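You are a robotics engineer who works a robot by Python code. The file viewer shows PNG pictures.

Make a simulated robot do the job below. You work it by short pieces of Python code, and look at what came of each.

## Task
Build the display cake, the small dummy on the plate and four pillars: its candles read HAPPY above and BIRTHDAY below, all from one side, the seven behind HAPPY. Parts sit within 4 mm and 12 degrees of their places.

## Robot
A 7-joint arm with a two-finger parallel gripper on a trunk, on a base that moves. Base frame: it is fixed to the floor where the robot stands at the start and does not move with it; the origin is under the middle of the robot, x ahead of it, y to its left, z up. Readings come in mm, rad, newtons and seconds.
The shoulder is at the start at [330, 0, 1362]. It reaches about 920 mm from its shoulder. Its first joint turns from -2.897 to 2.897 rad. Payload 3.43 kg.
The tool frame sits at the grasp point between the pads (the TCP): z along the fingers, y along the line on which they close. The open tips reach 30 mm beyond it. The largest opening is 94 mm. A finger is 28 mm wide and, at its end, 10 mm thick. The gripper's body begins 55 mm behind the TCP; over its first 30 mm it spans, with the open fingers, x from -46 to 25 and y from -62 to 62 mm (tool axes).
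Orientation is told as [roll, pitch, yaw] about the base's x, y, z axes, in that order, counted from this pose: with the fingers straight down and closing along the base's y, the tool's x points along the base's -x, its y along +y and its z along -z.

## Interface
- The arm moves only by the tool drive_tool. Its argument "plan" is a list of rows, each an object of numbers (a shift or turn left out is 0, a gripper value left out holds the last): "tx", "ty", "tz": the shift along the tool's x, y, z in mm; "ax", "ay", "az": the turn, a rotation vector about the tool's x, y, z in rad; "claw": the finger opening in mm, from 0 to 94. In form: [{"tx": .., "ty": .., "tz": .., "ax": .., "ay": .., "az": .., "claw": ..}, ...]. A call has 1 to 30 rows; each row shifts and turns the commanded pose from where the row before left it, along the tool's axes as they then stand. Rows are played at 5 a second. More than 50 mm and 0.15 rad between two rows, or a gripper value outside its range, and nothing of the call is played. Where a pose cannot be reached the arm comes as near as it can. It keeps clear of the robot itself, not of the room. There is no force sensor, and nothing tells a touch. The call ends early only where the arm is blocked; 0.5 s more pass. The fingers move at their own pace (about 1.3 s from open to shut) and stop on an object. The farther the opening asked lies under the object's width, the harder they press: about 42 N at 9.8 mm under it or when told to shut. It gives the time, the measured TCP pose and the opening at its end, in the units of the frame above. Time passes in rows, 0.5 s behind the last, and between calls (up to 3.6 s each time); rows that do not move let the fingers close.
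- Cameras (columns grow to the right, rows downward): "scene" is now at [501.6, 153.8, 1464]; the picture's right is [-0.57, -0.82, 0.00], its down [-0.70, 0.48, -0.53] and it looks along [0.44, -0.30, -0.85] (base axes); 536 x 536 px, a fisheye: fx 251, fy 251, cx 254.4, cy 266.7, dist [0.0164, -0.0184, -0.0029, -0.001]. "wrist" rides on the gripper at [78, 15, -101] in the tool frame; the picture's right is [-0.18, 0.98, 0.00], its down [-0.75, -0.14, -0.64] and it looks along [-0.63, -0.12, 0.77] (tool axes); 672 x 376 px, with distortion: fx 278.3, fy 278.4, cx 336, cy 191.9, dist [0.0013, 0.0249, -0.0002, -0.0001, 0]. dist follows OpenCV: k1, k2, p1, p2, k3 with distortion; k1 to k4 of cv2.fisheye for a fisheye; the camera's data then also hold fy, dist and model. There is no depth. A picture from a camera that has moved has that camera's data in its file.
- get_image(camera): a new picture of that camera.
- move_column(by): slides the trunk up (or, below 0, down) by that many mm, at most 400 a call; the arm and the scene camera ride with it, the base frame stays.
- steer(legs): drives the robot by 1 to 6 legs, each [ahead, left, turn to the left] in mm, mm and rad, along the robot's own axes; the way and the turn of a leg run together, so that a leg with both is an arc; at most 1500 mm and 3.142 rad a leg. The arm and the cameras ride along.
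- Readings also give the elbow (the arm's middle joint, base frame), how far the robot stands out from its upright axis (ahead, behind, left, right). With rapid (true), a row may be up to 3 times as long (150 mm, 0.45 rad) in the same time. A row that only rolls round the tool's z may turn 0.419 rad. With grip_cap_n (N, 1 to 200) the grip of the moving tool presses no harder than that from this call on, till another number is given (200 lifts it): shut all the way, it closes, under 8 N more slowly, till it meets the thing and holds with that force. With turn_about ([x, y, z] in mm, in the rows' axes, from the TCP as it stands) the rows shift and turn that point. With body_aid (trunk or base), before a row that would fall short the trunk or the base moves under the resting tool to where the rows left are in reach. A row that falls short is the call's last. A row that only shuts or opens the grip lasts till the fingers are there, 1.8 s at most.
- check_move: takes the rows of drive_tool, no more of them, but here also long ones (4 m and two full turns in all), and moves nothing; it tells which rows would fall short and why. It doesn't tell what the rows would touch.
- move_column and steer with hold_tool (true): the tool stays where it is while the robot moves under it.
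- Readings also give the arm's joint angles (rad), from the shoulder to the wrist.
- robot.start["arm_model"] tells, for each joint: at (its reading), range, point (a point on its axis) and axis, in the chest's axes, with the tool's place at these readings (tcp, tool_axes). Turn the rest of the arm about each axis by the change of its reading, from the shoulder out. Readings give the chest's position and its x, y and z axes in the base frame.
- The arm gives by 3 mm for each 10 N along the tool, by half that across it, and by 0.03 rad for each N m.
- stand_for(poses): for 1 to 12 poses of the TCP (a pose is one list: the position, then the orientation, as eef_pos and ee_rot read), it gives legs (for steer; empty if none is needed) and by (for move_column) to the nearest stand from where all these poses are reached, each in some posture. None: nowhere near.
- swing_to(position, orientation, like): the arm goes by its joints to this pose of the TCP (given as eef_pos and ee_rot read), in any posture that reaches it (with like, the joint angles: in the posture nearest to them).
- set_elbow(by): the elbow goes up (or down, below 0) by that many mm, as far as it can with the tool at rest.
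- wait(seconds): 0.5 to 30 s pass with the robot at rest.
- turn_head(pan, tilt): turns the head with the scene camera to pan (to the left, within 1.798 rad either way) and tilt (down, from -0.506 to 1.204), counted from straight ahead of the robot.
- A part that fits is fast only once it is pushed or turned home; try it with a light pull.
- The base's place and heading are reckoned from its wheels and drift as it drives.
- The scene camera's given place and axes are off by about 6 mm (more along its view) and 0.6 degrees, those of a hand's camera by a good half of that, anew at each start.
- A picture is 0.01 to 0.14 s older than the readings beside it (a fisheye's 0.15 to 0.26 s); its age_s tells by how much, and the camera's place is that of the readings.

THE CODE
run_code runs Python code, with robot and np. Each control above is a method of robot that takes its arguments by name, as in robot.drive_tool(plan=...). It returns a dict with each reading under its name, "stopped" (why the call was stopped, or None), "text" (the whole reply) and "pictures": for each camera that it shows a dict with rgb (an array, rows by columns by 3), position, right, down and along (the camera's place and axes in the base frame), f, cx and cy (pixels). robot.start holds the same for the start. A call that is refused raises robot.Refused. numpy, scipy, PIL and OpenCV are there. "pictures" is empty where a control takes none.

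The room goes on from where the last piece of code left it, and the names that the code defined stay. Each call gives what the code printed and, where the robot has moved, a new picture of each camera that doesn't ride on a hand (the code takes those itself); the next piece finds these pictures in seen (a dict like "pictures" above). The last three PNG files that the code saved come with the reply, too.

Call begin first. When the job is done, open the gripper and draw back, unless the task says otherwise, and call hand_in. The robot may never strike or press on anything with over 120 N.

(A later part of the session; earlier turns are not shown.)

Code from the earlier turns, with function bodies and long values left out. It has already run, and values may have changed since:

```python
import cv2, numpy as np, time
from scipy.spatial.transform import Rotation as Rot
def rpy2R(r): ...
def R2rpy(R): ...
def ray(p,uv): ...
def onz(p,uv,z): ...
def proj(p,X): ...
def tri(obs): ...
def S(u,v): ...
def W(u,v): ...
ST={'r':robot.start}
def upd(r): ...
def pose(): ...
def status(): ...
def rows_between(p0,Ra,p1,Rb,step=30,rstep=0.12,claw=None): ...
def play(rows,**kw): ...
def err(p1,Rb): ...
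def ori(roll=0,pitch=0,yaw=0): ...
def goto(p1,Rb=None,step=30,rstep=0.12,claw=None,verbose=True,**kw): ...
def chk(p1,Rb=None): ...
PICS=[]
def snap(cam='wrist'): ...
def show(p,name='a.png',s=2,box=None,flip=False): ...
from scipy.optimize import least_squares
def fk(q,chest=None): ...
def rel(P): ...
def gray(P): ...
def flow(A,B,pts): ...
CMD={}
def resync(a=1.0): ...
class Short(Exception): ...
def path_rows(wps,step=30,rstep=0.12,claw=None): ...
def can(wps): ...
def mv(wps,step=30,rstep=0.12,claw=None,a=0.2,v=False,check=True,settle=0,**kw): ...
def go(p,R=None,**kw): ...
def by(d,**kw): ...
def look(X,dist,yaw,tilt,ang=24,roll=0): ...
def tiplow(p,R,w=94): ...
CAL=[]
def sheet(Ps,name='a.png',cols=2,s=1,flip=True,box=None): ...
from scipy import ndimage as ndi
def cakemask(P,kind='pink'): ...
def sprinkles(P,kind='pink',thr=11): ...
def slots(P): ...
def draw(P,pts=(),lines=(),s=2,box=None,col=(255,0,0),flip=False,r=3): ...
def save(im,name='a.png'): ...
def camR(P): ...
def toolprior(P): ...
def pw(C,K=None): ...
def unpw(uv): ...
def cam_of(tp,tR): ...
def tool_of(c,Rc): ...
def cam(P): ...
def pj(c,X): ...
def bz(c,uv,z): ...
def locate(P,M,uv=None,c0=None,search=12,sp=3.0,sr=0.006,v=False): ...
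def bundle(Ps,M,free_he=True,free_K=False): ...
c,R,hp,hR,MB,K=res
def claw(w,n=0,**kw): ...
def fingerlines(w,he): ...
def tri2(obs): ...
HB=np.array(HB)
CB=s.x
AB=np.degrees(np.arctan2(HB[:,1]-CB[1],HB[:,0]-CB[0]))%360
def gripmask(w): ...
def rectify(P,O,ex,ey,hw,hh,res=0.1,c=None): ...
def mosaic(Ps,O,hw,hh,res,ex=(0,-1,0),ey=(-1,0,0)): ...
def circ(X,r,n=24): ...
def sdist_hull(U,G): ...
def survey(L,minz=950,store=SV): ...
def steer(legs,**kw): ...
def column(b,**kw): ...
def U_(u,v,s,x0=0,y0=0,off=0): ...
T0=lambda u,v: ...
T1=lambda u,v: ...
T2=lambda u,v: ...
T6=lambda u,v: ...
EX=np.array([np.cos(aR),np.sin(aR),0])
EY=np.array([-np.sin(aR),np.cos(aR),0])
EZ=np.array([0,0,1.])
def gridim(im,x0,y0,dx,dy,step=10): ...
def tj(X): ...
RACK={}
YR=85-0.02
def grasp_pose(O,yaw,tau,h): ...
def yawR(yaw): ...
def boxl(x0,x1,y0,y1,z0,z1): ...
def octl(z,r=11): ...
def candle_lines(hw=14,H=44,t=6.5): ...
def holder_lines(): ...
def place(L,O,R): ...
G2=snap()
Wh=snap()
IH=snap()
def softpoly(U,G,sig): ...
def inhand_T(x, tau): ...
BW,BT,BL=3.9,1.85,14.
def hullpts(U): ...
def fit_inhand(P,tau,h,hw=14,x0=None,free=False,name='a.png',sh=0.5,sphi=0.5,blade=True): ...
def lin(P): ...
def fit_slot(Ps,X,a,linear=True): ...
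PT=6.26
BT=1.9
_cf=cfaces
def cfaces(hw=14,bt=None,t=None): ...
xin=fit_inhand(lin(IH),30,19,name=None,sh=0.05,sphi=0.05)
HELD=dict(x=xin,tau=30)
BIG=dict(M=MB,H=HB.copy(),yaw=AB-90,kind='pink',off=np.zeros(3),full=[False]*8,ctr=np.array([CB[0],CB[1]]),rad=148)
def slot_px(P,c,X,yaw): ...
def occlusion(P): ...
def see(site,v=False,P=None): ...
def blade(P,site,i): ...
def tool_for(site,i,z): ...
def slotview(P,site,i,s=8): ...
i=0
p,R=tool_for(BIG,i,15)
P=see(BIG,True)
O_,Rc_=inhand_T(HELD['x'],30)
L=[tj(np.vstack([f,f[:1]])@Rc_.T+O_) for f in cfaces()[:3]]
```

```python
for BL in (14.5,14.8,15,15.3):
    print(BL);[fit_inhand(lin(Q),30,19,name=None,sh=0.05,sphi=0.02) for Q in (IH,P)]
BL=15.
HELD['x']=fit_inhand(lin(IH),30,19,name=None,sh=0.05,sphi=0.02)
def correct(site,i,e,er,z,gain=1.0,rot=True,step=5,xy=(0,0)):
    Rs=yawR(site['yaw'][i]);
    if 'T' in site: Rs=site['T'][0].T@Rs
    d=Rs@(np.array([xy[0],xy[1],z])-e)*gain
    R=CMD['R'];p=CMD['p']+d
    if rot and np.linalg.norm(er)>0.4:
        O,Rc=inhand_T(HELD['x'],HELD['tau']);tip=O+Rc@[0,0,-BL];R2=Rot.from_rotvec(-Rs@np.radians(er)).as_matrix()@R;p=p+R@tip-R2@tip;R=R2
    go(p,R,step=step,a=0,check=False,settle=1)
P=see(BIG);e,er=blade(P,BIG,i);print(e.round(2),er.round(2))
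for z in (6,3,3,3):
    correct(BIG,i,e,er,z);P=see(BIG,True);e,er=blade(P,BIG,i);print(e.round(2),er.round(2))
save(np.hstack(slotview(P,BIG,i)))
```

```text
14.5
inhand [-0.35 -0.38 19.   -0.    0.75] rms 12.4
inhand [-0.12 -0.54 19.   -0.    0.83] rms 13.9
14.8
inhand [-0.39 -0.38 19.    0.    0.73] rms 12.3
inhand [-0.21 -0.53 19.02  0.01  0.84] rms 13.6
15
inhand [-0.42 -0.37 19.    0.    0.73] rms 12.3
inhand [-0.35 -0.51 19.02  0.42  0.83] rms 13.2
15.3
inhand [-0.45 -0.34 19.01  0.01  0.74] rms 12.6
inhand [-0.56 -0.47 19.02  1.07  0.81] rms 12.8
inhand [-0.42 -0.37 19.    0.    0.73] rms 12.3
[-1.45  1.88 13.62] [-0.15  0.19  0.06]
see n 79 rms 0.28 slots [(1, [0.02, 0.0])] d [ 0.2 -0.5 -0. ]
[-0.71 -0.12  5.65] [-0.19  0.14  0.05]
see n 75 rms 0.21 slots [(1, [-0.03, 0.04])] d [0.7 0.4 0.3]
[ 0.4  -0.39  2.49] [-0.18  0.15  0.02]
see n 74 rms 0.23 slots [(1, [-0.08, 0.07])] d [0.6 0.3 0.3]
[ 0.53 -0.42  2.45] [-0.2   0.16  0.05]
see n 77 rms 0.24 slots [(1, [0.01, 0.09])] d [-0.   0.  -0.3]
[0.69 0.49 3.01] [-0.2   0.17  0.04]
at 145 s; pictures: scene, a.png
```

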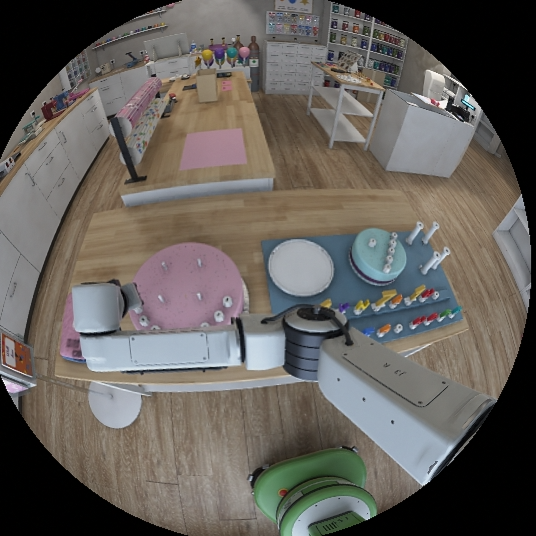

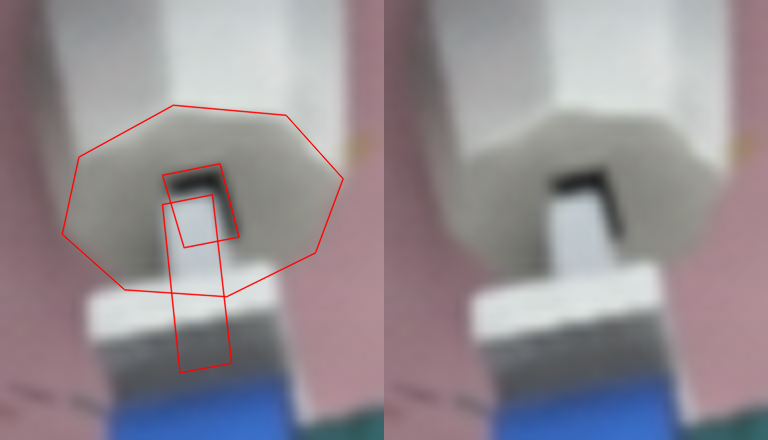

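```python
Rs=yawR(BIG['yaw'][i])
def meas(site,i,tag=''):
    global P
    P=see(site);e,er=blade(P,site,i);print(tag,'tip',e.round(2),'rot',er.round(2),'n',P['n']);return e,er
for k in range(6):
    d=Rs@(np.array([0,0,3])-e)*(1.0 if k else 1.0)
    p0=CMD['p']+d
    mv([(p0+[0,0,8],None),(p0,None)],step=4,a=0,check=False,settle=1);e,er=meas(BIG,i,'hop')
for k in range(6):
    correct(BIG,i,e,er,3,gain=0.6);e,er=meas(BIG,i,'dir')
```

```text
hop tip [-0.53 -0.43  3.41] rot [-0.21  0.14  0.07] n 80
hop tip [ 0.28 -0.47  2.92] rot [-0.22  0.14  0.06] n 79
hop tip [-0.02  0.84  2.67] rot [-0.21  0.13  0.06] n 71
hop tip [0.14 1.14 3.2 ] rot [-0.16  0.16  0.02] n 79
hop tip [-0.66 -1.39  3.  ] rot [-0.15  0.13  0.02] n 78
hop tip [0.65 0.5  2.3 ] rot [-0.21  0.17  0.06] n 73
dir tip [ 0.02 -0.43  2.92] rot [-0.22  0.14  0.06] n 78
dir tip [-0.03 -0.43  2.93] rot [-0.21  0.13  0.06] n 76
dir tip [-0.67  0.99  3.41] rot [-0.19  0.14  0.04] n 80
dir tip [0.12 0.17 2.25] rot [-0.18  0.14  0.03] n 74
dir tip [-0.18  0.22  2.91] rot [-0.2   0.14  0.04] n 73
dir tip [-0.16  0.14  2.93] rot [-0.19  0.14  0.06] n 72
at 157 s; pictures: scene
```

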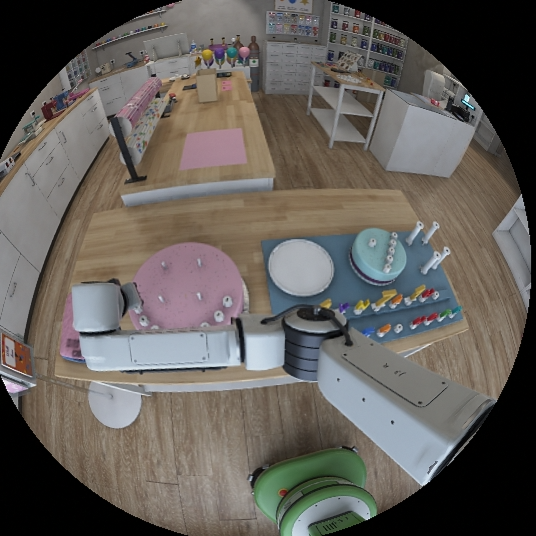

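```python
by([0,0,4],a=0,check=False);e0,er=meas(BIG,i,'start');c=0
for k in range(24):
    d=0.25 if k<12 else -0.25;c+=d
    by(Rs@[0,d,0],a=0,check=False);P=see(BIG);e,er=blade(P,BIG,i);print(round(c,2),(e-e0).round(2),'resid',(e-e0-[0,c,0]).round(2),'read',(Rs.T@(pose()[0]-CMD['p'])).round(1))
```

```text
start tip [ 0.47 -0.38  6.67] rot [-0.23  0.17  0.03] n 77
0.25 [0.26 0.77 0.62] resid [0.26 0.52 0.62] read [-1.7  3.  -1.5]
0.5 [0.33 0.77 0.59] resid [0.33 0.27 0.59] read [-1.7  2.8 -1.6]
0.75 [0.35 0.8  0.51] resid [0.35 0.05 0.51] read [-1.7  2.5 -1.6]
1.0 [-0.8   1.27 -0.06] resid [-0.8   0.27 -0.06] read [-1.   2.1 -3. ]
1.25 [0.33 1.54 0.71] resid [0.33 0.29 0.71] read [-0.3  1.4 -1.5]
1.5 [0.33 1.58 0.57] resid [0.33 0.08 0.57] read [-0.3  1.3 -1.7]
1.75 [0.33 1.59 0.51] resid [ 0.33 -0.16  0.51] read [-0.3  1.  -1.8]
2.0 [0.35 1.57 0.57] resid [ 0.35 -0.43  0.57] read [-0.3  0.8 -1.8]
2.25 [0.3  1.57 0.55] resid [ 0.3  -0.68  0.55] read [-0.3  0.5 -1.7]
2.5 [0.28 1.59 0.55] resid [ 0.28 -0.91  0.55] read [-0.3  0.3 -1.7]
2.75 [-0.28  2.92  1.09] resid [-0.28  0.17  1.09] read [-1.6  1.2 -1.1]
3.0 [0.26 2.5  0.8 ] resid [ 0.26 -0.5   0.8 ] read [-0.4  1.1 -2.1]
2.75 [0.18 2.3  0.31] resid [ 0.18 -0.45  0.31] read [-0.6  1.1 -2.6]
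2.5 [-0.03  2.3   0.71] resid [-0.03 -0.2   0.71] read [-0.8  1.4 -2.1]
2.25 [0.02 2.15 0.85] resid [ 0.02 -0.1   0.85] read [-0.7  1.5 -2. ]
2.0 [-0.03  2.19  0.86] resid [-0.03  0.19  0.86] read [-0.7  1.7 -2. ]
1.75 [-0.02  2.2   0.87] resid [-0.02  0.45  0.87] read [-0.8  2.1 -2. ]
1.5 [-0.01  2.2   0.85] resid [-0.01  0.7   0.85] read [-0.7  2.3 -2. ]
1.25 [-0.74  1.27  0.29] resid [-0.74  0.02  0.29] read [-0.8  1.2 -3.5]
1.0 [-0.2   0.83 -0.06] resid [-0.2  -0.17 -0.06] read [-1.4  0.7 -3.3]
0.75 [-0.34  0.75  0.4 ] resid [-0.34 -0.    0.4 ] read [-1.5  0.9 -2.9]
0.5 [-0.29  0.65  0.51] resid [-0.29  0.15  0.51] read [-1.4  1.  -2.8]
0.25 [-0.52  0.69  1.13] resid [-0.52  0.44  1.13] read [-2.2  2.1 -0.7]
0.0 [-0.48  0.57  1.2 ] resid [-0.48  0.57  1.2 ] read [-2.3  2.2 -0.7]
at 166 s; pictures: scene
```

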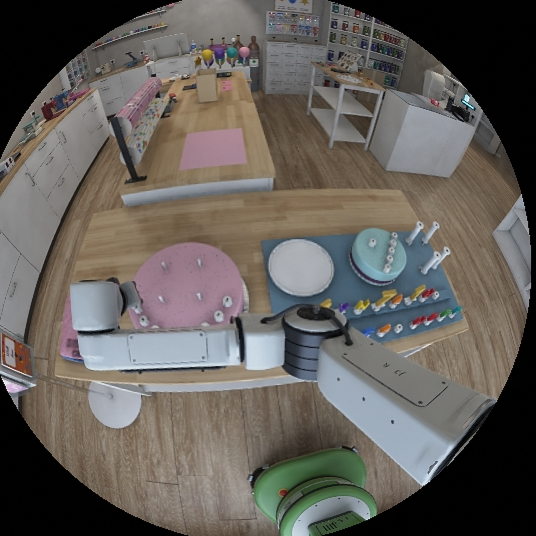

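```python
class Servo:
    def __init__(s,site,i):
        s.site,s.i=site,i;s.Rs=yawR(site['yaw'][i]);s.B=[]
        if 'T' in site: s.Rs=site['T'][0].T@s.Rs
    def meas(s,tag='',free=True):
        s.P=see(s.site);s.e,s.er=blade(s.P,s.site,s.i)
        if free: s.B.append(s.e-s.Rs.T@CMD['p'])
        s.want=s.Rs.T@CMD['p']+s.bias();print(tag,'cmd',s.want.round(2),'tip',s.e.round(2),'rot',s.er.round(2),'n',s.P['n']);return s.e
    def bias(s): return np.mean(s.B[-8:],0)
    def to(s,*ts,step=3,settle=1):
        mv([(s.Rs@(np.array(t,float)-s.bias()),None) for t in ts],step=step,a=0,check=False,settle=settle)
SVO=Servo(BIG,i);SVO.meas()
for z in (5,3,5,3,1.8):
    SVO.to([0,0,z]);SVO.meas()
SVO.to([0,0,-2.5],step=1.5);SVO.meas('push',False)
save(np.hstack(slotview(SVO.P,BIG,i)))
```

```text
cmd [0.01 0.18 7.9 ] tip [0.01 0.18 7.9 ] rot [-0.22  0.12  0.06] n 78
 cmd [-0.19 -0.43  4.82] tip [-0.38 -0.86  4.64] rot [-0.17  0.15  0.04] n 77
 cmd [-0.04 -0.29  2.95] tip [-0.11 -0.86  2.84] rot [-0.19  0.12  0.04] n 77
 cmd [ 0.01 -0.02  4.95] tip [ 0.04 -0.08  4.81] rot [-0.18  0.14  0.03] n 77
 cmd [-0.03 -0.04  3.1 ] tip [-0.15 -0.19  3.51] rot [-0.2   0.15  0.05] n 81
 cmd [ 0.06 -0.    1.67] tip [ 0.36 -0.01  1.02] rot [-0.18  0.13  0.04] n 77
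push cmd [ 0.   0.  -2.5] tip [-0.2   0.07 -2.34] rot [-0.21  0.32  0.04] n 76
at 170 s; pictures: scene, a.png
```

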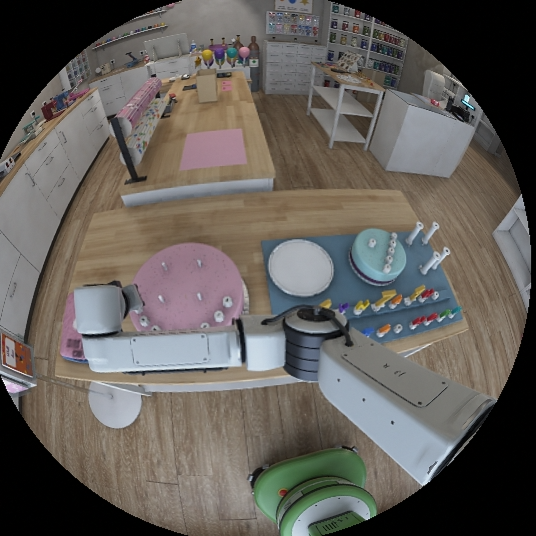

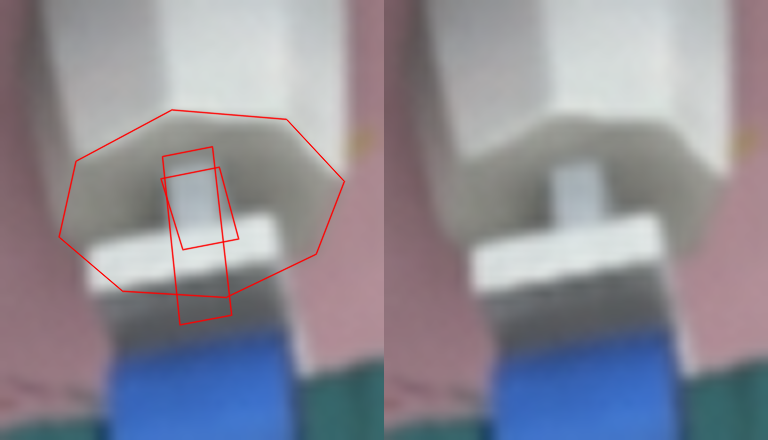

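```python
def heldlines():
    O_,Rc_=inhand_T(HELD['x'],HELD['tau']);return [tj(np.vstack([f,f[:1]])@Rc_.T+O_) for f in cfaces(HELD.get('hw',14))[:3:2]]
Qs=[PICS[-3],PICS[-2],PICS[-1]]
save(np.vstack([np.hstack([draw(Q,lines=heldlines(),s=10,box=(302,72,352,128)) for Q in Qs]),np.hstack([draw(Q,s=10,box=(302,72,352,128)) for Q in Qs])]))
```

```text
at 170 s; pictures: a.png
```

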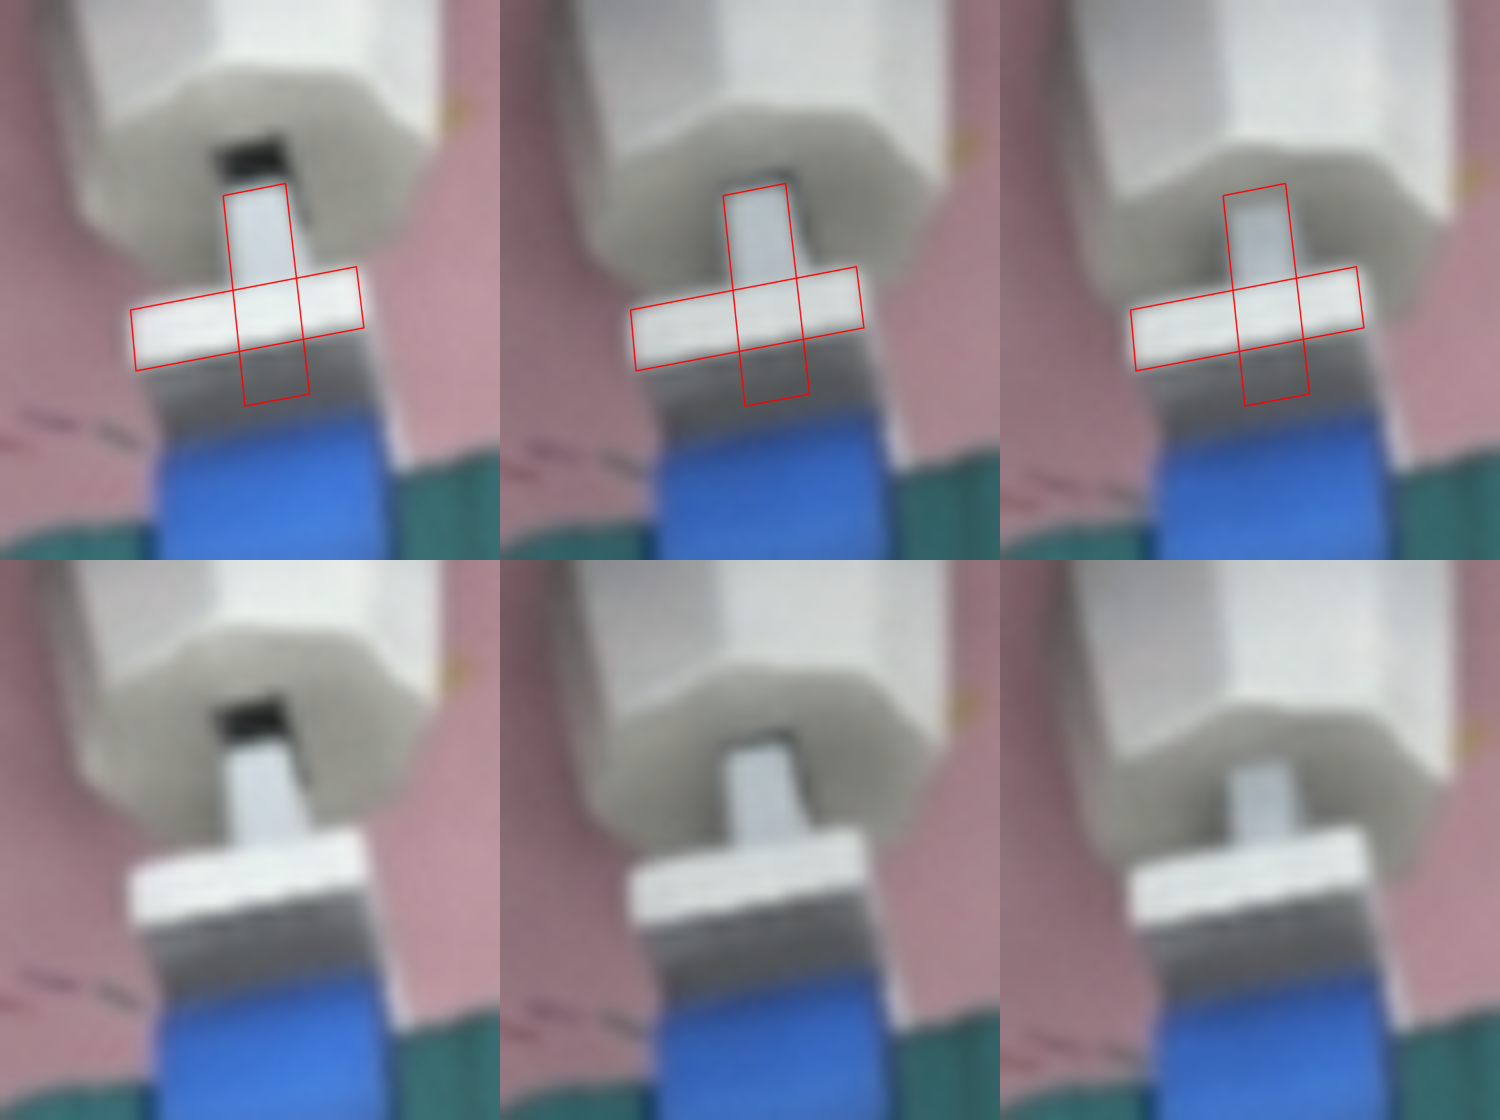

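```python
Qs=[]
for z in (-6,-10,-13.5,-16,-17.5):
    SVO.to([0,0,z],step=1.5);e=SVO.meas('push',False);Qs.append(SVO.P)
    if e[2]-z>1.8: print('resists');break
save(np.hstack([draw(Q,lines=heldlines(),s=7,box=(302,72,352,138)) for Q in Qs]))
```

```text
push cmd [ 0.  0. -6.] tip [-0.82  0.34 -5.76] rot [-0.21  0.58  0.  ] n 78
push cmd [  0.   0. -10.] tip [-0.84  0.34 -9.75] rot [-0.28  0.61  0.04] n 65
push cmd [  0.    0.  -13.5] tip [ -0.86   0.3  -13.48] rot [-0.29  0.6   0.06] n 68
push cmd [  0.   0. -16.] tip [ -1.04   0.4  -15.2 ] rot [-0.28  0.64  0.05] n 68
push cmd [  0.    0.  -17.5] tip [ -0.97   0.37 -15.19] rot [-0.15  0.6   0.02] n 66
resists
at 174 s; pictures: scene, a.png
```

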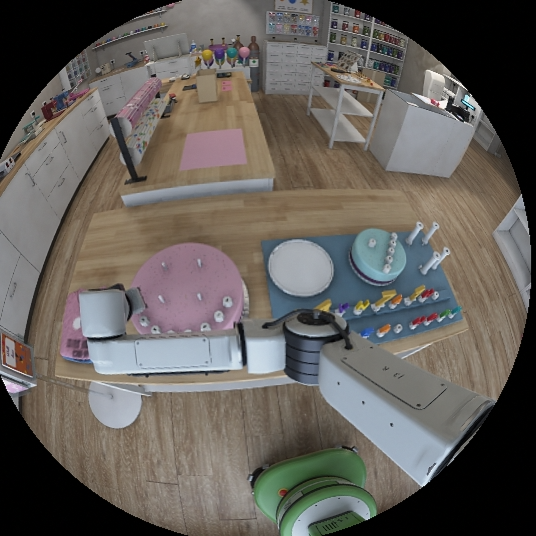

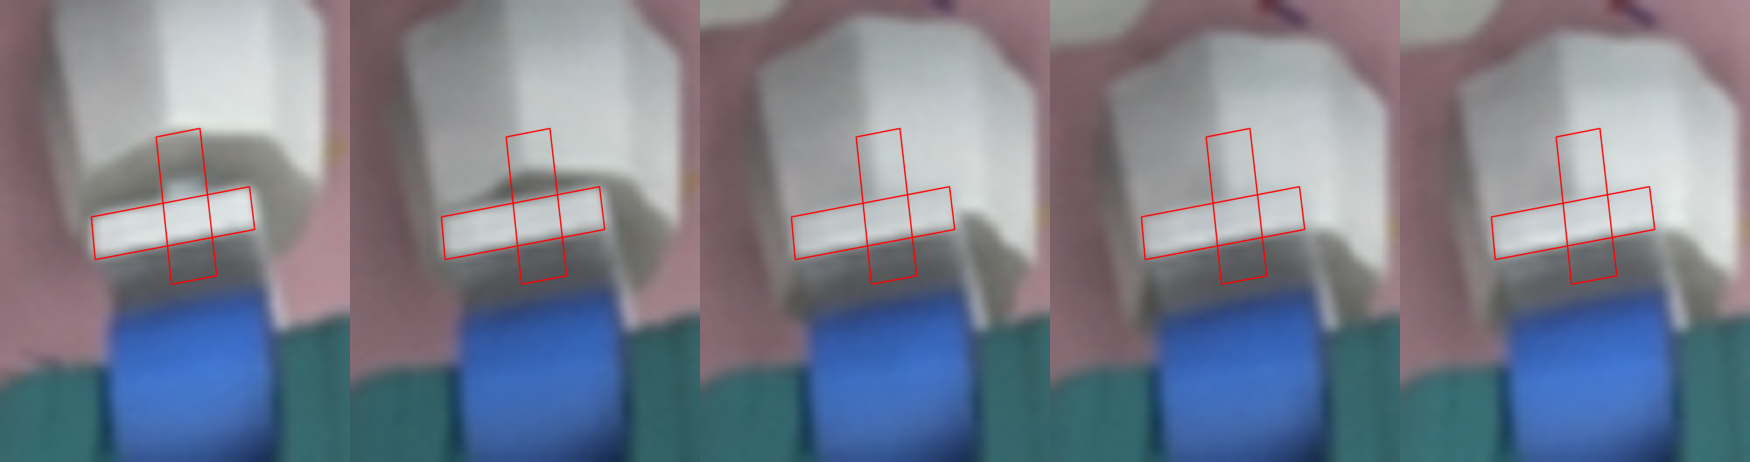

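```python
SVO.to([-0.9,0.35,-15.6]);SVO.meas('ease',False)
print(claw(36,2));A_=snap();HELD['x']=None;BIG['full'][0]=True
by([0,0,70],step=15,a=0);P=see(BIG,True)
def cview(P,site,i,s=5,hw=14,H=44):
    c=P['cam'];u=pj(c,site['H'][i]+10*EZ).astype(int);x0=int(np.clip(u[0]-40,0,592));y0=int(np.clip(u[1]-50,0,266));box=(x0,y0,x0+80,y0+110)
    return draw(P,lines=[pj(c,l) for l in place(candle_lines(hw,H,t=6.2),site['H'][i],yawR(site['yaw'][i]))],s=s,box=box),draw(P,s=s,box=box)
save(np.hstack([draw(A_,s=5,box=(290,70,370,180)),*cview(P,BIG,0)]))
by([0,0,50],step=25);status()
```

```text
ease cmd [ -0.9    0.35 -15.6 ] tip [ -0.89   0.31 -15.16] rot [-0.13  0.36  0.02] n 70
36.0
see n 72 rms 0.24 slots [] d [ 0.  -0.8 -0.3]
t 178.8 pos [856.0, 441.8, 1075.3] rot [0.003, -0.53, 0.298] w 36.0 q [-0.159, 0.904, -1.258, 1.689, 0.387, -1.73, 1.21] elbow [690.7, 94.6, 1143.2] chest [403.1, 12.2, 1362.9] base [74.1, 9.9, 0.005]
at 179 s; pictures: scene, a.png
```

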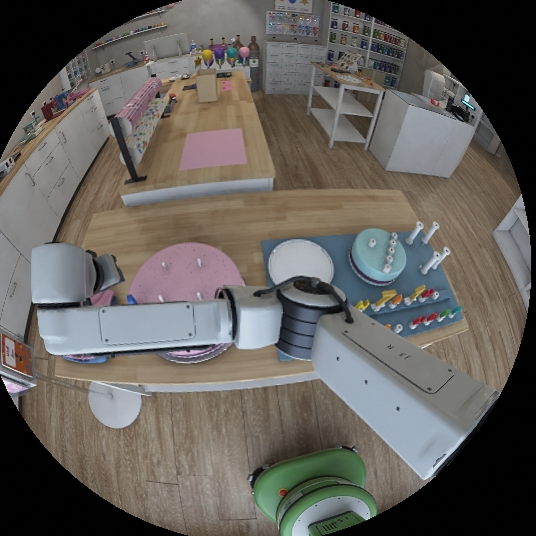

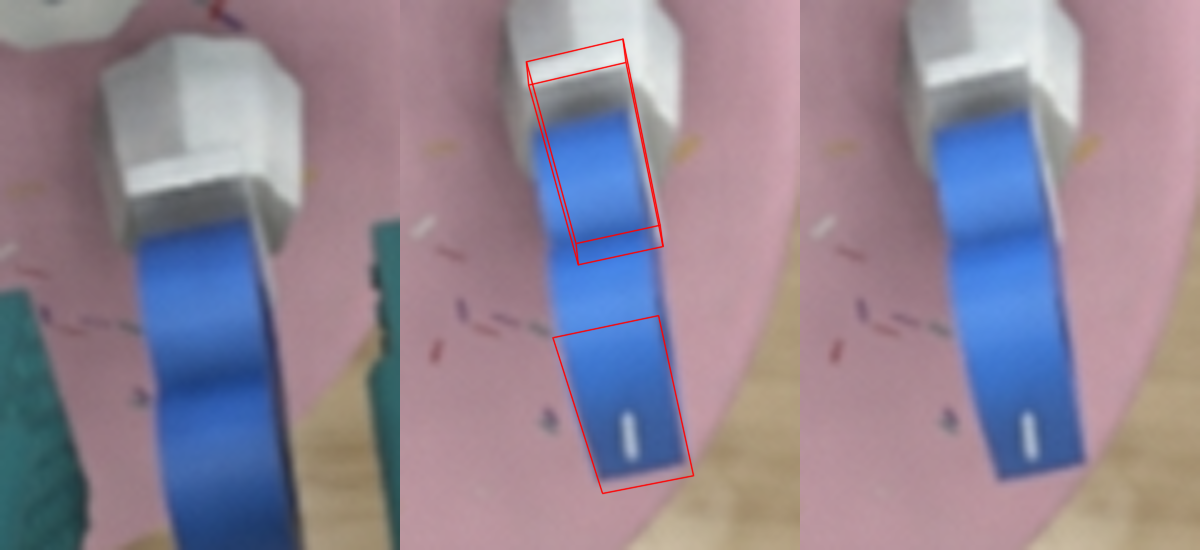

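```python
BIG['H'][:,2]=913.4;HB_=0.6
WOFF=dict(T=0,P=0,Y=-10.5,A=0,B=-1,H=-10.5,D=-4.2,R=0,I=0);WOFF['7']=-17
RACKOFF=1.0*EX+1.0*EY
def findwick(P,u,rad=9):
    im=P['rgb'].astype(np.float32);g=im.min(2);th=cv2.morphologyEx(g,cv2.MORPH_TOPHAT,np.ones((1,7),np.uint8));th=cv2.GaussianBlur(th,(0,0),0.6,sigmaY=1.8)
    x0,y0=int(u[0])-rad,int(u[1])-rad;W=th[y0:y0+2*rad+1,x0:x0+2*rad+1];yy,xx=np.mgrid[y0:y0+2*rad+1,x0:x0+2*rad+1]
    k=np.unravel_index((W*np.exp(-((xx-u[0])**2+(yy-u[1])**2)/(2*8**2))).argmax(),W.shape)
    lab,_=ndi.label(W>0.5*W[k]);w=(lab==lab[k])*(W-0.4*W[k]);return np.array([(w*xx).sum(),(w*yy).sum()])/w.sum(),W[k]
def approach(name,tau,h=19,via=(),hover=72,Ht=44,hw=14,open_=40):
    O=RACK[name]+RACKOFF;p,R=grasp_pose(O,YR,tau,hover+Ht-44)
    top=p.copy();top[2]=max(p[2]+40,1010)
    mv(list(via)+[(top,R)],claw=open_,a=0.3);go(p,R,step=20,settle=1,a=0.3)
    P=snap();c=cam_of(CMD['p'],CMD['R']);Wk=O-WOFF[name[0]]*EY+(Ht+2.3)*EZ;u=pj(c,Wk);w,q=findwick(P,u)
    d=bz(c,[w],Wk[2])[0]-Wk;da,db=d@EX,d@EY;print('wick off a,b',round(da,2),round(db,2),'q',round(float(q)))
    bx=(int(u[0])-35,max(0,int(u[1])-85),int(u[0])+35,max(0,int(u[1])-85)+130)
    im1=draw(P,pts=[w],r=12,lines=[pj(c,l) for l in place(candle_lines(hw,Ht,6.2),O+da*EX,yawR(YR))],s=4,box=bx)
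    assert q>15 and abs(da)<4 and abs(db)<5,'wick not found'
    O=O+da*EX+0.5*db*EY+0.4*EX   # fingers' centre lies 0.4 mm toward +y of the tool
    p,R=grasp_pose(O,YR,tau,h);go(p,R,step=12,a=0,settle=1);P=snap()
    Oi,Ri=inhand_T([0,-0.4,h-HB_,0],tau);L=[tj(l@Ri.T+Oi) for l in candle_lines(hw,Ht,6.2)];v0=max(0,int(L[0][:,1].min())-25)
    im2=draw(P,lines=L,s=4,box=(300,v0,370,v0+130));HELD.update(tau=tau,h=h,hw=hw,x=None,name=name,Ht=Ht);print('elbow',ST['r']['elbow'],'q',ST['r']['joint angles'])
    return [im1,im2]
ims=approach('I',20,h=20,via=[([800,250,1075],ori(0,-20,50))]);save(np.hstack(ims))
```

```text
wick off a,b -1.7 3.92 q 32
elbow [514.2, -243.1, 1111.4] q [1.29, 0.869, -1.97, 2.026, 0.983, -1.302, -0.621]
at 185 s; pictures: scene, a.png
```

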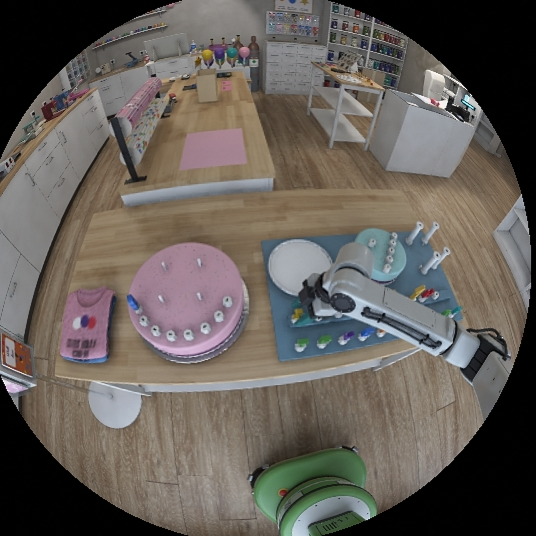

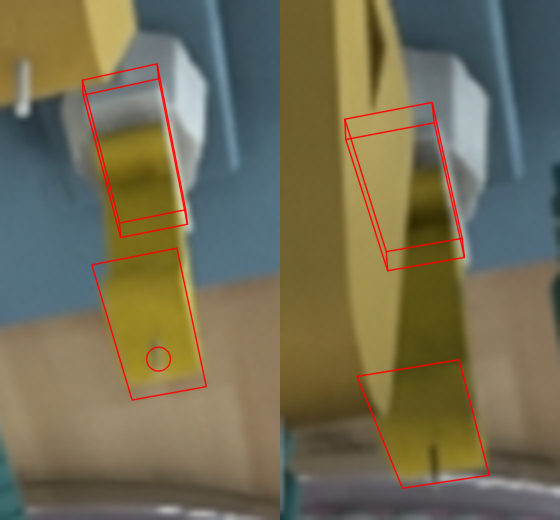

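```python
def grab(cap=20,lift=95):
    z=[toolprior(PICS[-1])[0][2]];w=claw(0,2,grip_cap_n=cap);P=snap();z.append(toolprior(P)[0][2])
    assert 10.8<w<12.6,w
    hr=np.mean(z)-30*np.cos(np.radians(HELD['tau']))-(RACK[HELD['name']][2]+0.9);HELD['hest']=0.7*hr+0.3*(HELD['h']-HB_);print('w',w,'h',round(hr,2),round(HELD['hest'],2))
    by([0,0,20],step=4,a=0,check=False);by([0,0,lift-20],step=25,a=0.2)
def inhand(P=None):
    P=P or snap();x=fit_inhand(lin(P),HELD['tau'],HELD['hest'],hw=HELD['hw'],name=None,sh=0.05,sphi=0.02);HELD['x']=x;HELD['ref']=P
    L=heldlines();c=L[1].mean(0).astype(int);return draw(P,lines=L,s=8,box=(c[0]-22,c[1]-25,c[0]+22,c[1]+40))
def slip(A,B):
    O_,Rc_=inhand_T(HELD['x'],HELD['tau']);hw=HELD['hw'];U=tj(np.array([[hw,-4,1.5],[hw,4,1.5],[hw-4,4,12],[hw-4,-4,12]])@Rc_.T+O_)
    u0,u1=int(U[:,0].min())+2,int(U[:,0].max())-1;v0,v1=int(U[:,1].min()),int(U[:,1].max())+4
    pr=lambda P:np.gradient(np.log(P['rgb'][:,u0:u1].astype(float).mean(1)+10),axis=0)
    a,b=pr(A),pr(B);vs=np.arange(v0,v1);ds=np.arange(-5,5.01,0.1)
    sc=[np.sum((a[vs]-np.stack([np.interp(vs+d,np.arange(376),b[:,k]) for k in range(3)],1))**2) for d in ds];return round(float(ds[np.argmin(sc)]),1)
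def hover(site,i,via=(),z=16,up=60):
    global SVO
    p,R=tool_for(site,i,z);mv(list(via)+[(p+[0,0,up],R)],a=0.3);go(p,R,step=15,settle=1,a=0.3)
    SVO=Servo(site,i);SVO.meas('hover');P=SVO.P
    x=fit_inhand(lin(P),HELD['tau'],HELD['hest'],hw=HELD['hw'],name=None,sh=0.05,sphi=0.02)
    if np.linalg.norm(SVO.er)>0.45: correct(site,i,SVO.e,SVO.er,z);SVO.B=[];SVO.meas('turned')
    print('elbow',ST['r']['elbow'],'slots',P['ns']);return slotview(P,site,i,s=8)[0],x
grab();im=inhand()
im2,x2=hover(BIG,1,via=[([790,200,1070],ori(0,-20,60))])
def hcat(ims):
    H=max(i.shape[0] for i in ims);return np.hstack([np.pad(i,((0,H-i.shape[0]),(0,4),(0,0))) for i in ims])
save(hcat([im,im2]))
```

```text
w 11.8 h 17.73 18.23
inhand [-0.46 -2.06 18.23  0.    1.93] rms 10.8
hover cmd [ 1.2   0.21 14.31] tip [ 1.2   0.21 14.31] rot [ 0.1  -0.16 -0.19] n 77
inhand [-0.79 -0.45 18.23  0.    0.76] rms 17.2
elbow [694.1, 48.1, 1132.3] slots [(1, [0.08, -0.3]), (2, [0.28, -0.3])]
at 195 s; pictures: scene, a.png
```

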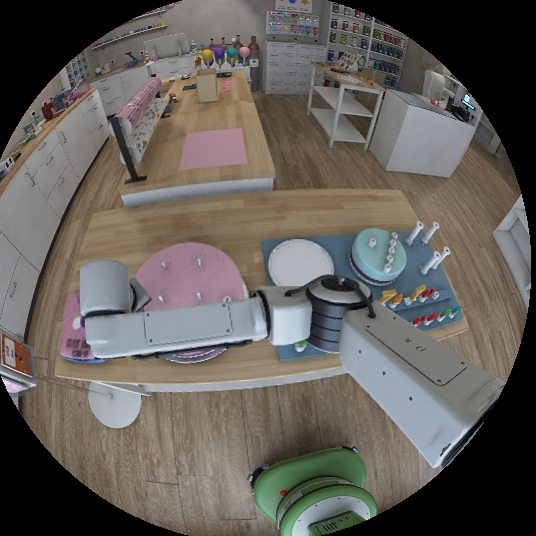

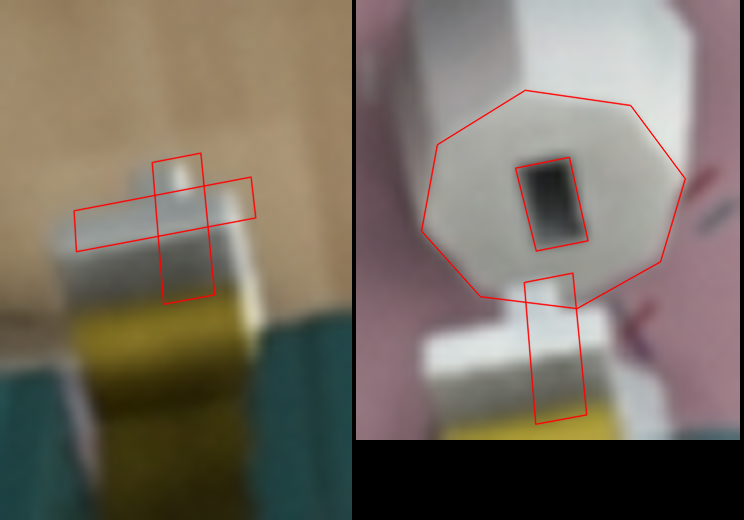

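```python
def fit_ih(P,tau,h,hw=14,sy=0.12):
    faces=lambda x:[tj(f@inhand_T([x[0],x[1],h,0],tau)[1].T+inhand_T([x[0],x[1],h,0],tau)[0]) for f in cfaces(hw)]
    im=(P['rgb']/255.)**2.2*400
    def setup(x):
        F=faces(x);A=np.vstack(F[:3]);lo=np.floor(A.min(0)-6).astype(int);hi=np.ceil(A.max(0)+6).astype(int)
        yy,xx=np.mgrid[lo[1]:hi[1],lo[0]:hi[0]];G=np.stack([xx,yy],-1).reshape(-1,2)
        d=np.minimum(sdist_hull(np.vstack(F[:2]),G),sdist_hull(F[2],G));a,b=F[2][2],F[2][3];nn=np.array([-(b-a)[1],(b-a)[0]]);nn/=np.linalg.norm(nn);nn*=np.sign(nn[1])
        G=G[(d<3.5)&((G-a)@nn<2.5)];return G,im[G[:,1],G[:,0]]
    def res(x,G,I,ret=False):
        F=faces(x);s=0.77;mb=softpoly(hullpts(np.vstack(F[:2])),G,s);mp=softpoly(hullpts(np.vstack(F[2:])),G,s)
        b1=softpoly(F[1],G,s);p1=softpoly(F[3],G,s);p2=softpoly(F[4],G,s);bg=(1-mb)*(1-mp);g=(G-G.mean(0))/15
        A=np.stack([bg,bg*g[:,0],bg*g[:,1],bg*g[:,0]**2,bg*g[:,0]*g[:,1],mb*(1-mp),b1*(1-mp),mp,p1,p2],1)
        c=np.linalg.solve(A.T@A+1e-3*np.eye(A.shape[1]),A.T@I);e=A@c-I
        if ret: return np.sqrt(np.mean(e**2))/I.std()
        return e.ravel()/8
    best=None
    for dx in (-3,-1.5,0,1.5,3):
        xs=np.array([dx,-0.43])
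        for it in range(2):
            G,I=setup(xs);xs=least_squares(res,xs,args=(G,I),loss='soft_l1',bounds=([-7,-0.43-3*sy],[7,-0.43+3*sy]),max_nfev=20).x
        r=res(xs,G,I,True)
        if best is None or r<best[0]: best=(r,xs)
    print('inhand',best[1].round(2),'rel rms',round(best[0],2));return np.array([*best[1],h,0]),best[0]
fit_ih(IH,30,19);fit_ih(HELD['ref'],20,HELD['hest']);x,_=fit_ih(SVO.P,20,HELD['hest'])
SVO.to([0,0,26]);Q=snap();x3,_=fit_ih(Q,20,HELD['hest']);HELD['x']=(x+x3)/2
def ihview(P,s=8):
    L=heldlines();c=L[1].mean(0).astype(int);return draw(P,lines=L,s=s,box=(c[0]-22,c[1]-25,c[0]+22,c[1]+25))
save(hcat([ihview(P) for P in (HELD['ref'],SVO.P,Q)]))
```

```text
inhand [-0.35 -0.37] rel rms 0.25
inhand [-0.99 -0.25] rel rms 0.27
inhand [-0.77 -0.49] rel rms 0.18
inhand [-0.78 -0.5 ] rel rms 0.17
at 197 s; pictures: scene, a.png
```

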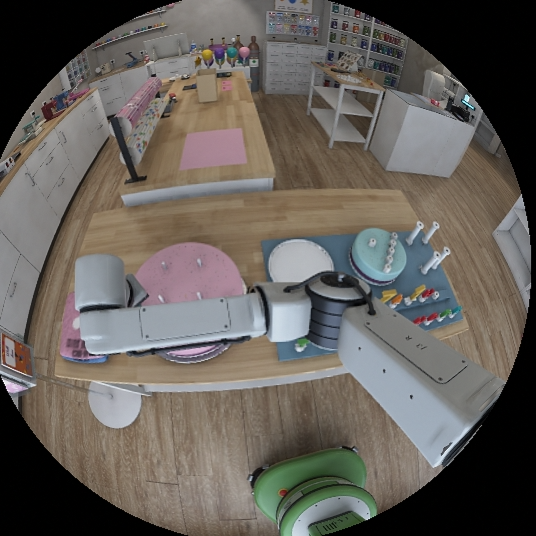

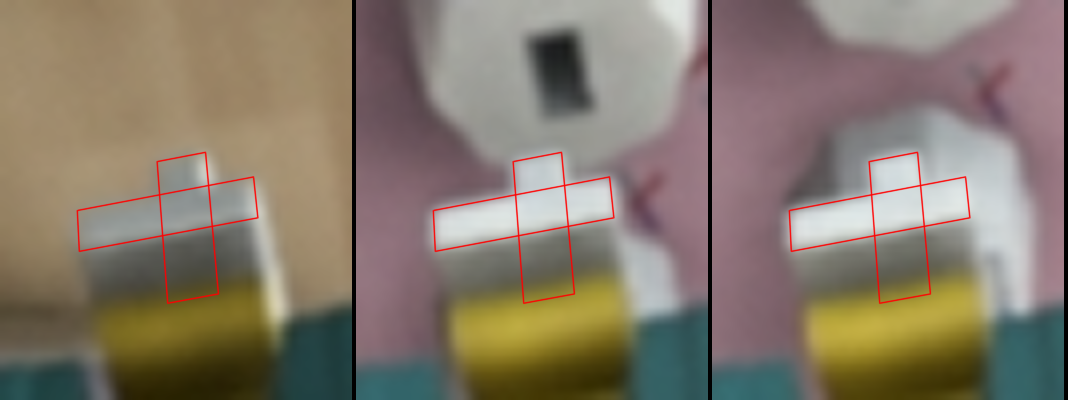

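```python
BIG['H'][:,2]=913.2
AIM=np.array([-0.4,0.15]);SEATS=[]
def insert(site,i,tries=((0,0),(0.8,0),(-0.8,0),(0,0.6),(0,-0.6))):
    global SVO
    SVO=Servo(site,i);SVO.meas('z')
    for z in (9,5,2.5):
        SVO.to([*AIM,z],step=5);SVO.meas('z')
    for t in tries:
        xy=AIM+t;SVO.to([*xy,2.0]) if t!=(0,0) else None
        ref=SVO.P if t==(0,0) else snap()
        SVO.to([*xy,-2.5],step=1.5);e=SVO.meas('in?',False);s=slip(ref,SVO.P)
        if e[2]<-1.0 and abs(s)<0.7:
            SVO.to([*(0.5*xy+0.5*e[:2]),-5.5],step=1.5);e=SVO.meas('in?',False);s=slip(ref,SVO.P)
            if e[2]<-4 and abs(s)<0.8: break
        print('not in; slip',s);SVO.to([*xy,3]);
        if abs(s)>=0.7: return False
    else: return False
    for z in (-10,-14,-17.5):
        SVO.to([*e[:2],z],step=1.5);e=SVO.meas('push',False);s=slip(ref,SVO.P)
        if (z>-15 and e[2]-z>2.0) or abs(s)>1.0: print('resists',s);return False
    print('seated at',e.round(2),'slip',s);SEATS.append((HELD['name'],HELD['tau'],e))
    if not -16.6<e[2]<-13.6: return False
    SVO.to([*e[:2],e[2]-0.4]);return True
def release(site,i,w=34,up=70):
    claw(w,1);A_=snap();hw,Ht=HELD['hw'],HELD['Ht'];HELD['x']=None;site['full'][i]=True
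    by([0,0,up+Ht-44],step=15,a=0);P=see(site);im=cview(P,site,i,4,hw,Ht)[0];by([0,0,45],step=25);return im
ok=insert(BIG,1);print(ok)
ims=[ihview(SVO.P)]
if ok: ims.append(release(BIG,1))
save(hcat(ims))
```

```text
z cmd [-1.45  2.33 27.  ] tip [-1.45  2.33 27.  ] rot [ 0.12 -0.13 -0.17] n 81
z cmd [-0.5   0.29  8.46] tip [-0.6   0.44  7.91] rot [ 0.16 -0.13 -0.19] n 71
z cmd [-0.06  0.2   4.98] tip [0.61 0.29 4.94] rot [ 0.08 -0.14 -0.18] n 70
z cmd [-0.53  0.22  2.71] tip [-0.9   0.42  3.36] rot [ 0.17 -0.04 -0.18] n 71
in? cmd [-0.4   0.15 -2.5 ] tip [ 0.28  0.22 -2.4 ] rot [ 0.13 -0.1  -0.16] n 72
in? cmd [-0.06  0.19 -5.5 ] tip [-0.43 -0.01 -4.98] rot [ 0.1   0.2  -0.16] n 78
push cmd [ -0.43  -0.01 -10.  ] tip [ -0.21   0.25 -10.33] rot [ 0.08  0.03 -0.17] n 76
push cmd [ -0.21   0.25 -14.  ] tip [ -0.24   0.25 -12.99] rot [ 0.1   0.11 -0.19] n 71
push cmd [ -0.24   0.25 -17.5 ] tip [ -0.34   0.34 -15.79] rot [ 0.15 -0.02 -0.21] n 70
seated at [ -0.34   0.34 -15.79] slip 0.4
True
at 209 s; pictures: scene, a.png
```

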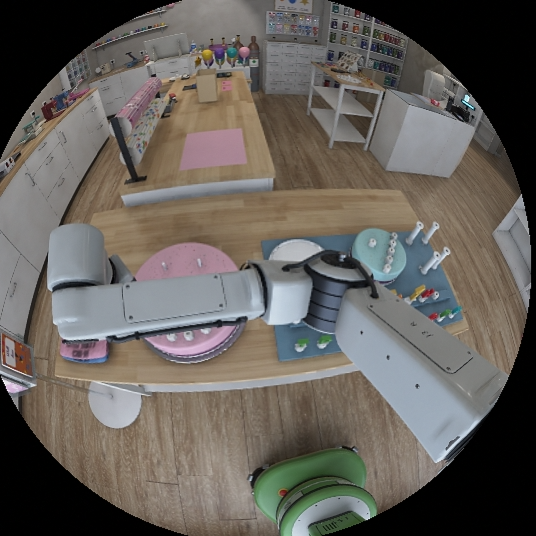

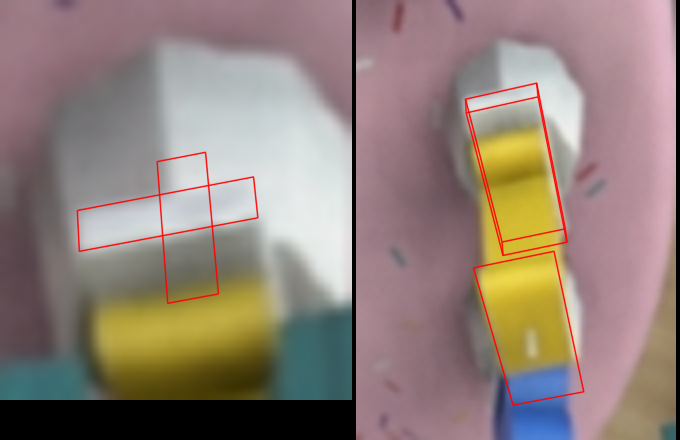

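```python
def hover(site,i,via=(),z=24,up=55):
    global SVO
    HELD['x']=np.array([-0.6,-0.43,HELD['hest'],0])
    p,R=tool_for(site,i,z);mv(list(via)+[(p+[0,0,up],R)],a=0.3);Q=snap();go(p,R,step=15,settle=1,a=0.3)
    P=snap();fits=[fit_ih(q,HELD['tau'],HELD['hest'],HELD['hw']) for q in (Q,P)]
    good=[f for f in fits if f[1]<0.3];assert good,'in-hand fit failed'
    xs=np.array([f[0] for f in good]);assert np.ptp(xs[:,0])<0.6,'fits disagree';HELD['x']=xs.mean(0)
    SVO=Servo(site,i);SVO.meas('hover')
    if np.linalg.norm(SVO.er)>0.45: correct(site,i,SVO.e,SVO.er,z);SVO.B=[];SVO.meas('turned')
    print('elbow',ST['r']['elbow']);return ihview(P,6)
mv([([800,250,1075],ori(0,-20,50)),([760,-100,1040],ori(0,-20,YR)),([720,-380,1050],None)])
column(-110)
ims=approach('R',20,h=20);save(hcat(ims))
```

```text
tcp [720.6, -380.9, 940.3] chest [402.8, 11.0, 1250.7] elbow [389.5, -341.7, 1127.7]
wick off a,b -0.08 0.59 q 52
elbow [446.5, -334.6, 1131.5] q [1.559, 1.223, -1.464, 0.995, 1.532, -1.632, -2.049]
at 222 s; pictures: scene, a.png
```

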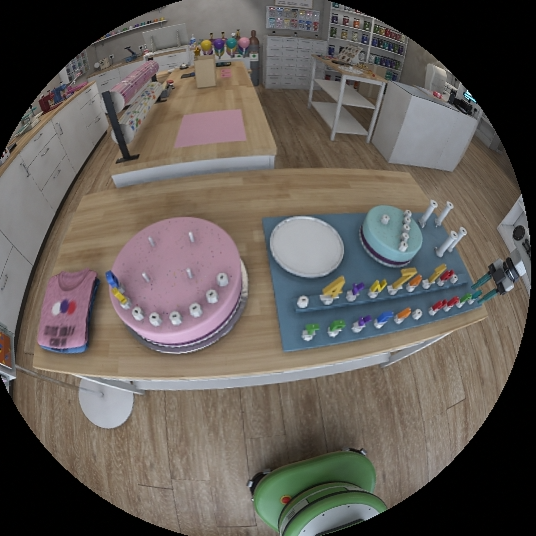

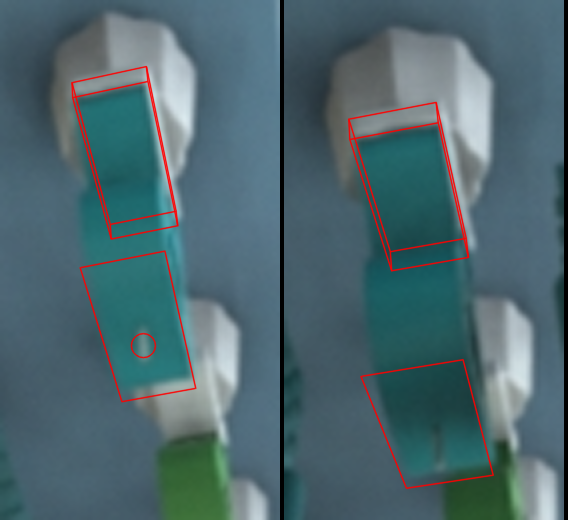

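```python
def finish(site,i,via):
    ims=[hover(site,i,via=via)]
    ok=insert(site,i);print('OK' if ok else 'NOT SEATED');ims.append(ihview(SVO.P,6))
    if ok: ims.append(release(site,i))
    return ok,ims
grab();column(110)
ok,ims=finish(BIG,2,[([750,-300,1070],None),([780,0,1070],None),([790,200,1070],ori(0,-20,65))]);save(hcat(ims))
```

```text
w 11.8 h 18.59 18.83
tcp [674.7, -521.9, 1076.8] chest [402.6, 12.1, 1359.6] elbow [421.3, -351.8, 1282.0]
inhand [ 1.2  -0.34] rel rms 0.27
inhand [ 1.12 -0.5 ] rel rms 0.25
hover cmd [ 2.39 -0.1  23.8 ] tip [ 2.39 -0.1  23.8 ] rot [-0.16  0.16  0.01] n 82
elbow [695.9, -1.9, 1130.7]
z cmd [ 2.39 -0.09 23.8 ] tip [ 2.39 -0.09 23.8 ] rot [-0.17  0.15  0.01] n 80
z cmd [-0.86  0.34  8.98] tip [-1.32  0.53  8.96] rot [-0.14  0.17  0.09] n 78
z cmd [-0.78  0.19  5.07] tip [-1.53  0.28  5.22] rot [-0.15  0.11  0.08] n 73
z cmd [-0.25  0.17  2.4 ] tip [0.18 0.22 2.09] rot [-0.18  0.17  0.05] n 76
in? cmd [-0.4   0.15 -2.5 ] tip [-0.35  0.75 -2.24] rot [-0.13  0.14  0.04] n 80
in? cmd [-0.38  0.45 -5.5 ] tip [-0.1   0.4  -4.68] rot [-0.25  0.27  0.08] n 79
push cmd [ -0.1   0.4 -10. ] tip [-0.49  0.37 -9.94] rot [-0.21  0.2   0.05] n 73
push cmd [ -0.49   0.37 -14.  ] tip [ -0.65   0.38 -14.34] rot [-0.18  0.15  0.02] n 74
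push cmd [ -0.65   0.38 -17.5 ] tip [ -0.76   0.44 -14.8 ] rot [-0.12  0.26  0.04] n 82
seated at [ -0.76   0.44 -14.8 ] slip 0.3
OK
at 250 s; pictures: scene, a.png
```

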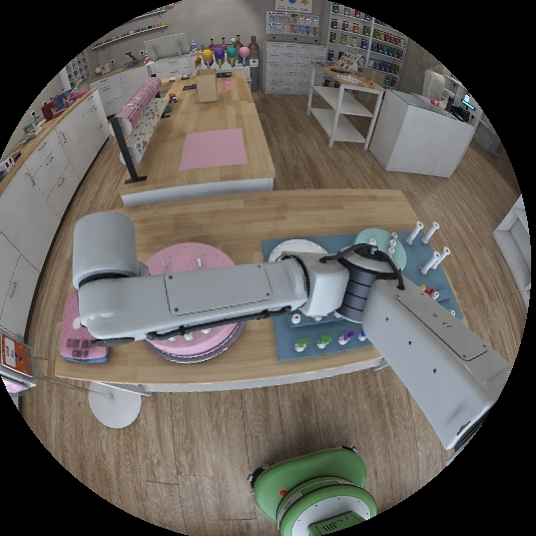

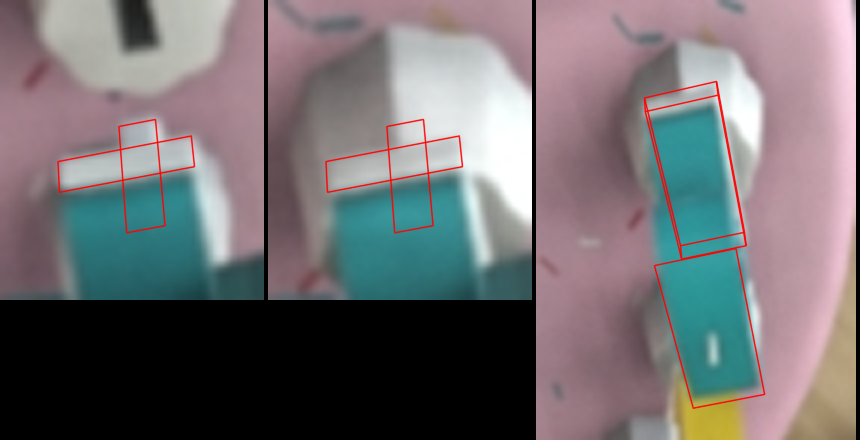

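```python
AIM=np.array([-0.5,0.35])
ims=approach('T',20,h=20,via=[([790,200,1060],ori(0,-20,70))])
grab()
ok,ims2=finish(BIG,3,[([790,150,1060],None)]);save(hcat(ims+ims2))
```

```text
wick off a,b -0.85 2.87 q 30
elbow [459.6, -259.3, 1111.1] q [1.47, 0.899, -2.225, 2.194, 0.845, -1.244, -0.539]
w 11.7 h 19.09 19.18
inhand [-0.28 -0.23] rel rms 0.35
inhand [-3.68 -0.07] rel rms 0.34
Traceback (most recent call last):
  File "code50", line 5, in <module>
    ok,ims2=finish(BIG,3,[([790,150,1060],None)]);save(hcat(ims+ims2))
            ~~~~~~^^^^^^^^^^^^^^^^^^^^^^^^^^^^^^^
  File "code49", line 3, in finish
    ims=[hover(site,i,via=via)]
         ~~~~~^^^^^^^^^^^^^^^^
  File "code48", line 7, in hover
    good=[f for f in fits if f[1]<0.3];assert good,'in-hand fit failed'
                                              ^^^^
AssertionError: in-hand fit failed
at 266 s; pictures: scene
```

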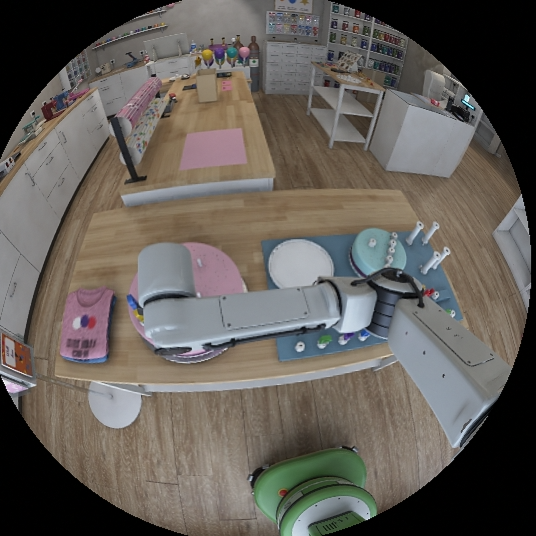

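```python
Qa,Qb=PICS[-2],PICS[-1]
Rs=yawR(BIG['yaw'][3]);by(Rs@[0,45,0]);Q=snap();x,r_=fit_ih(Q,20,HELD['hest']);HELD['x']=x
save(hcat(ims+[ihview(q) for q in (Qa,Qb,Q)]))
```

```text
inhand [-0.26 -0.34] rel rms 0.31
at 266 s; pictures: scene, a.png
```

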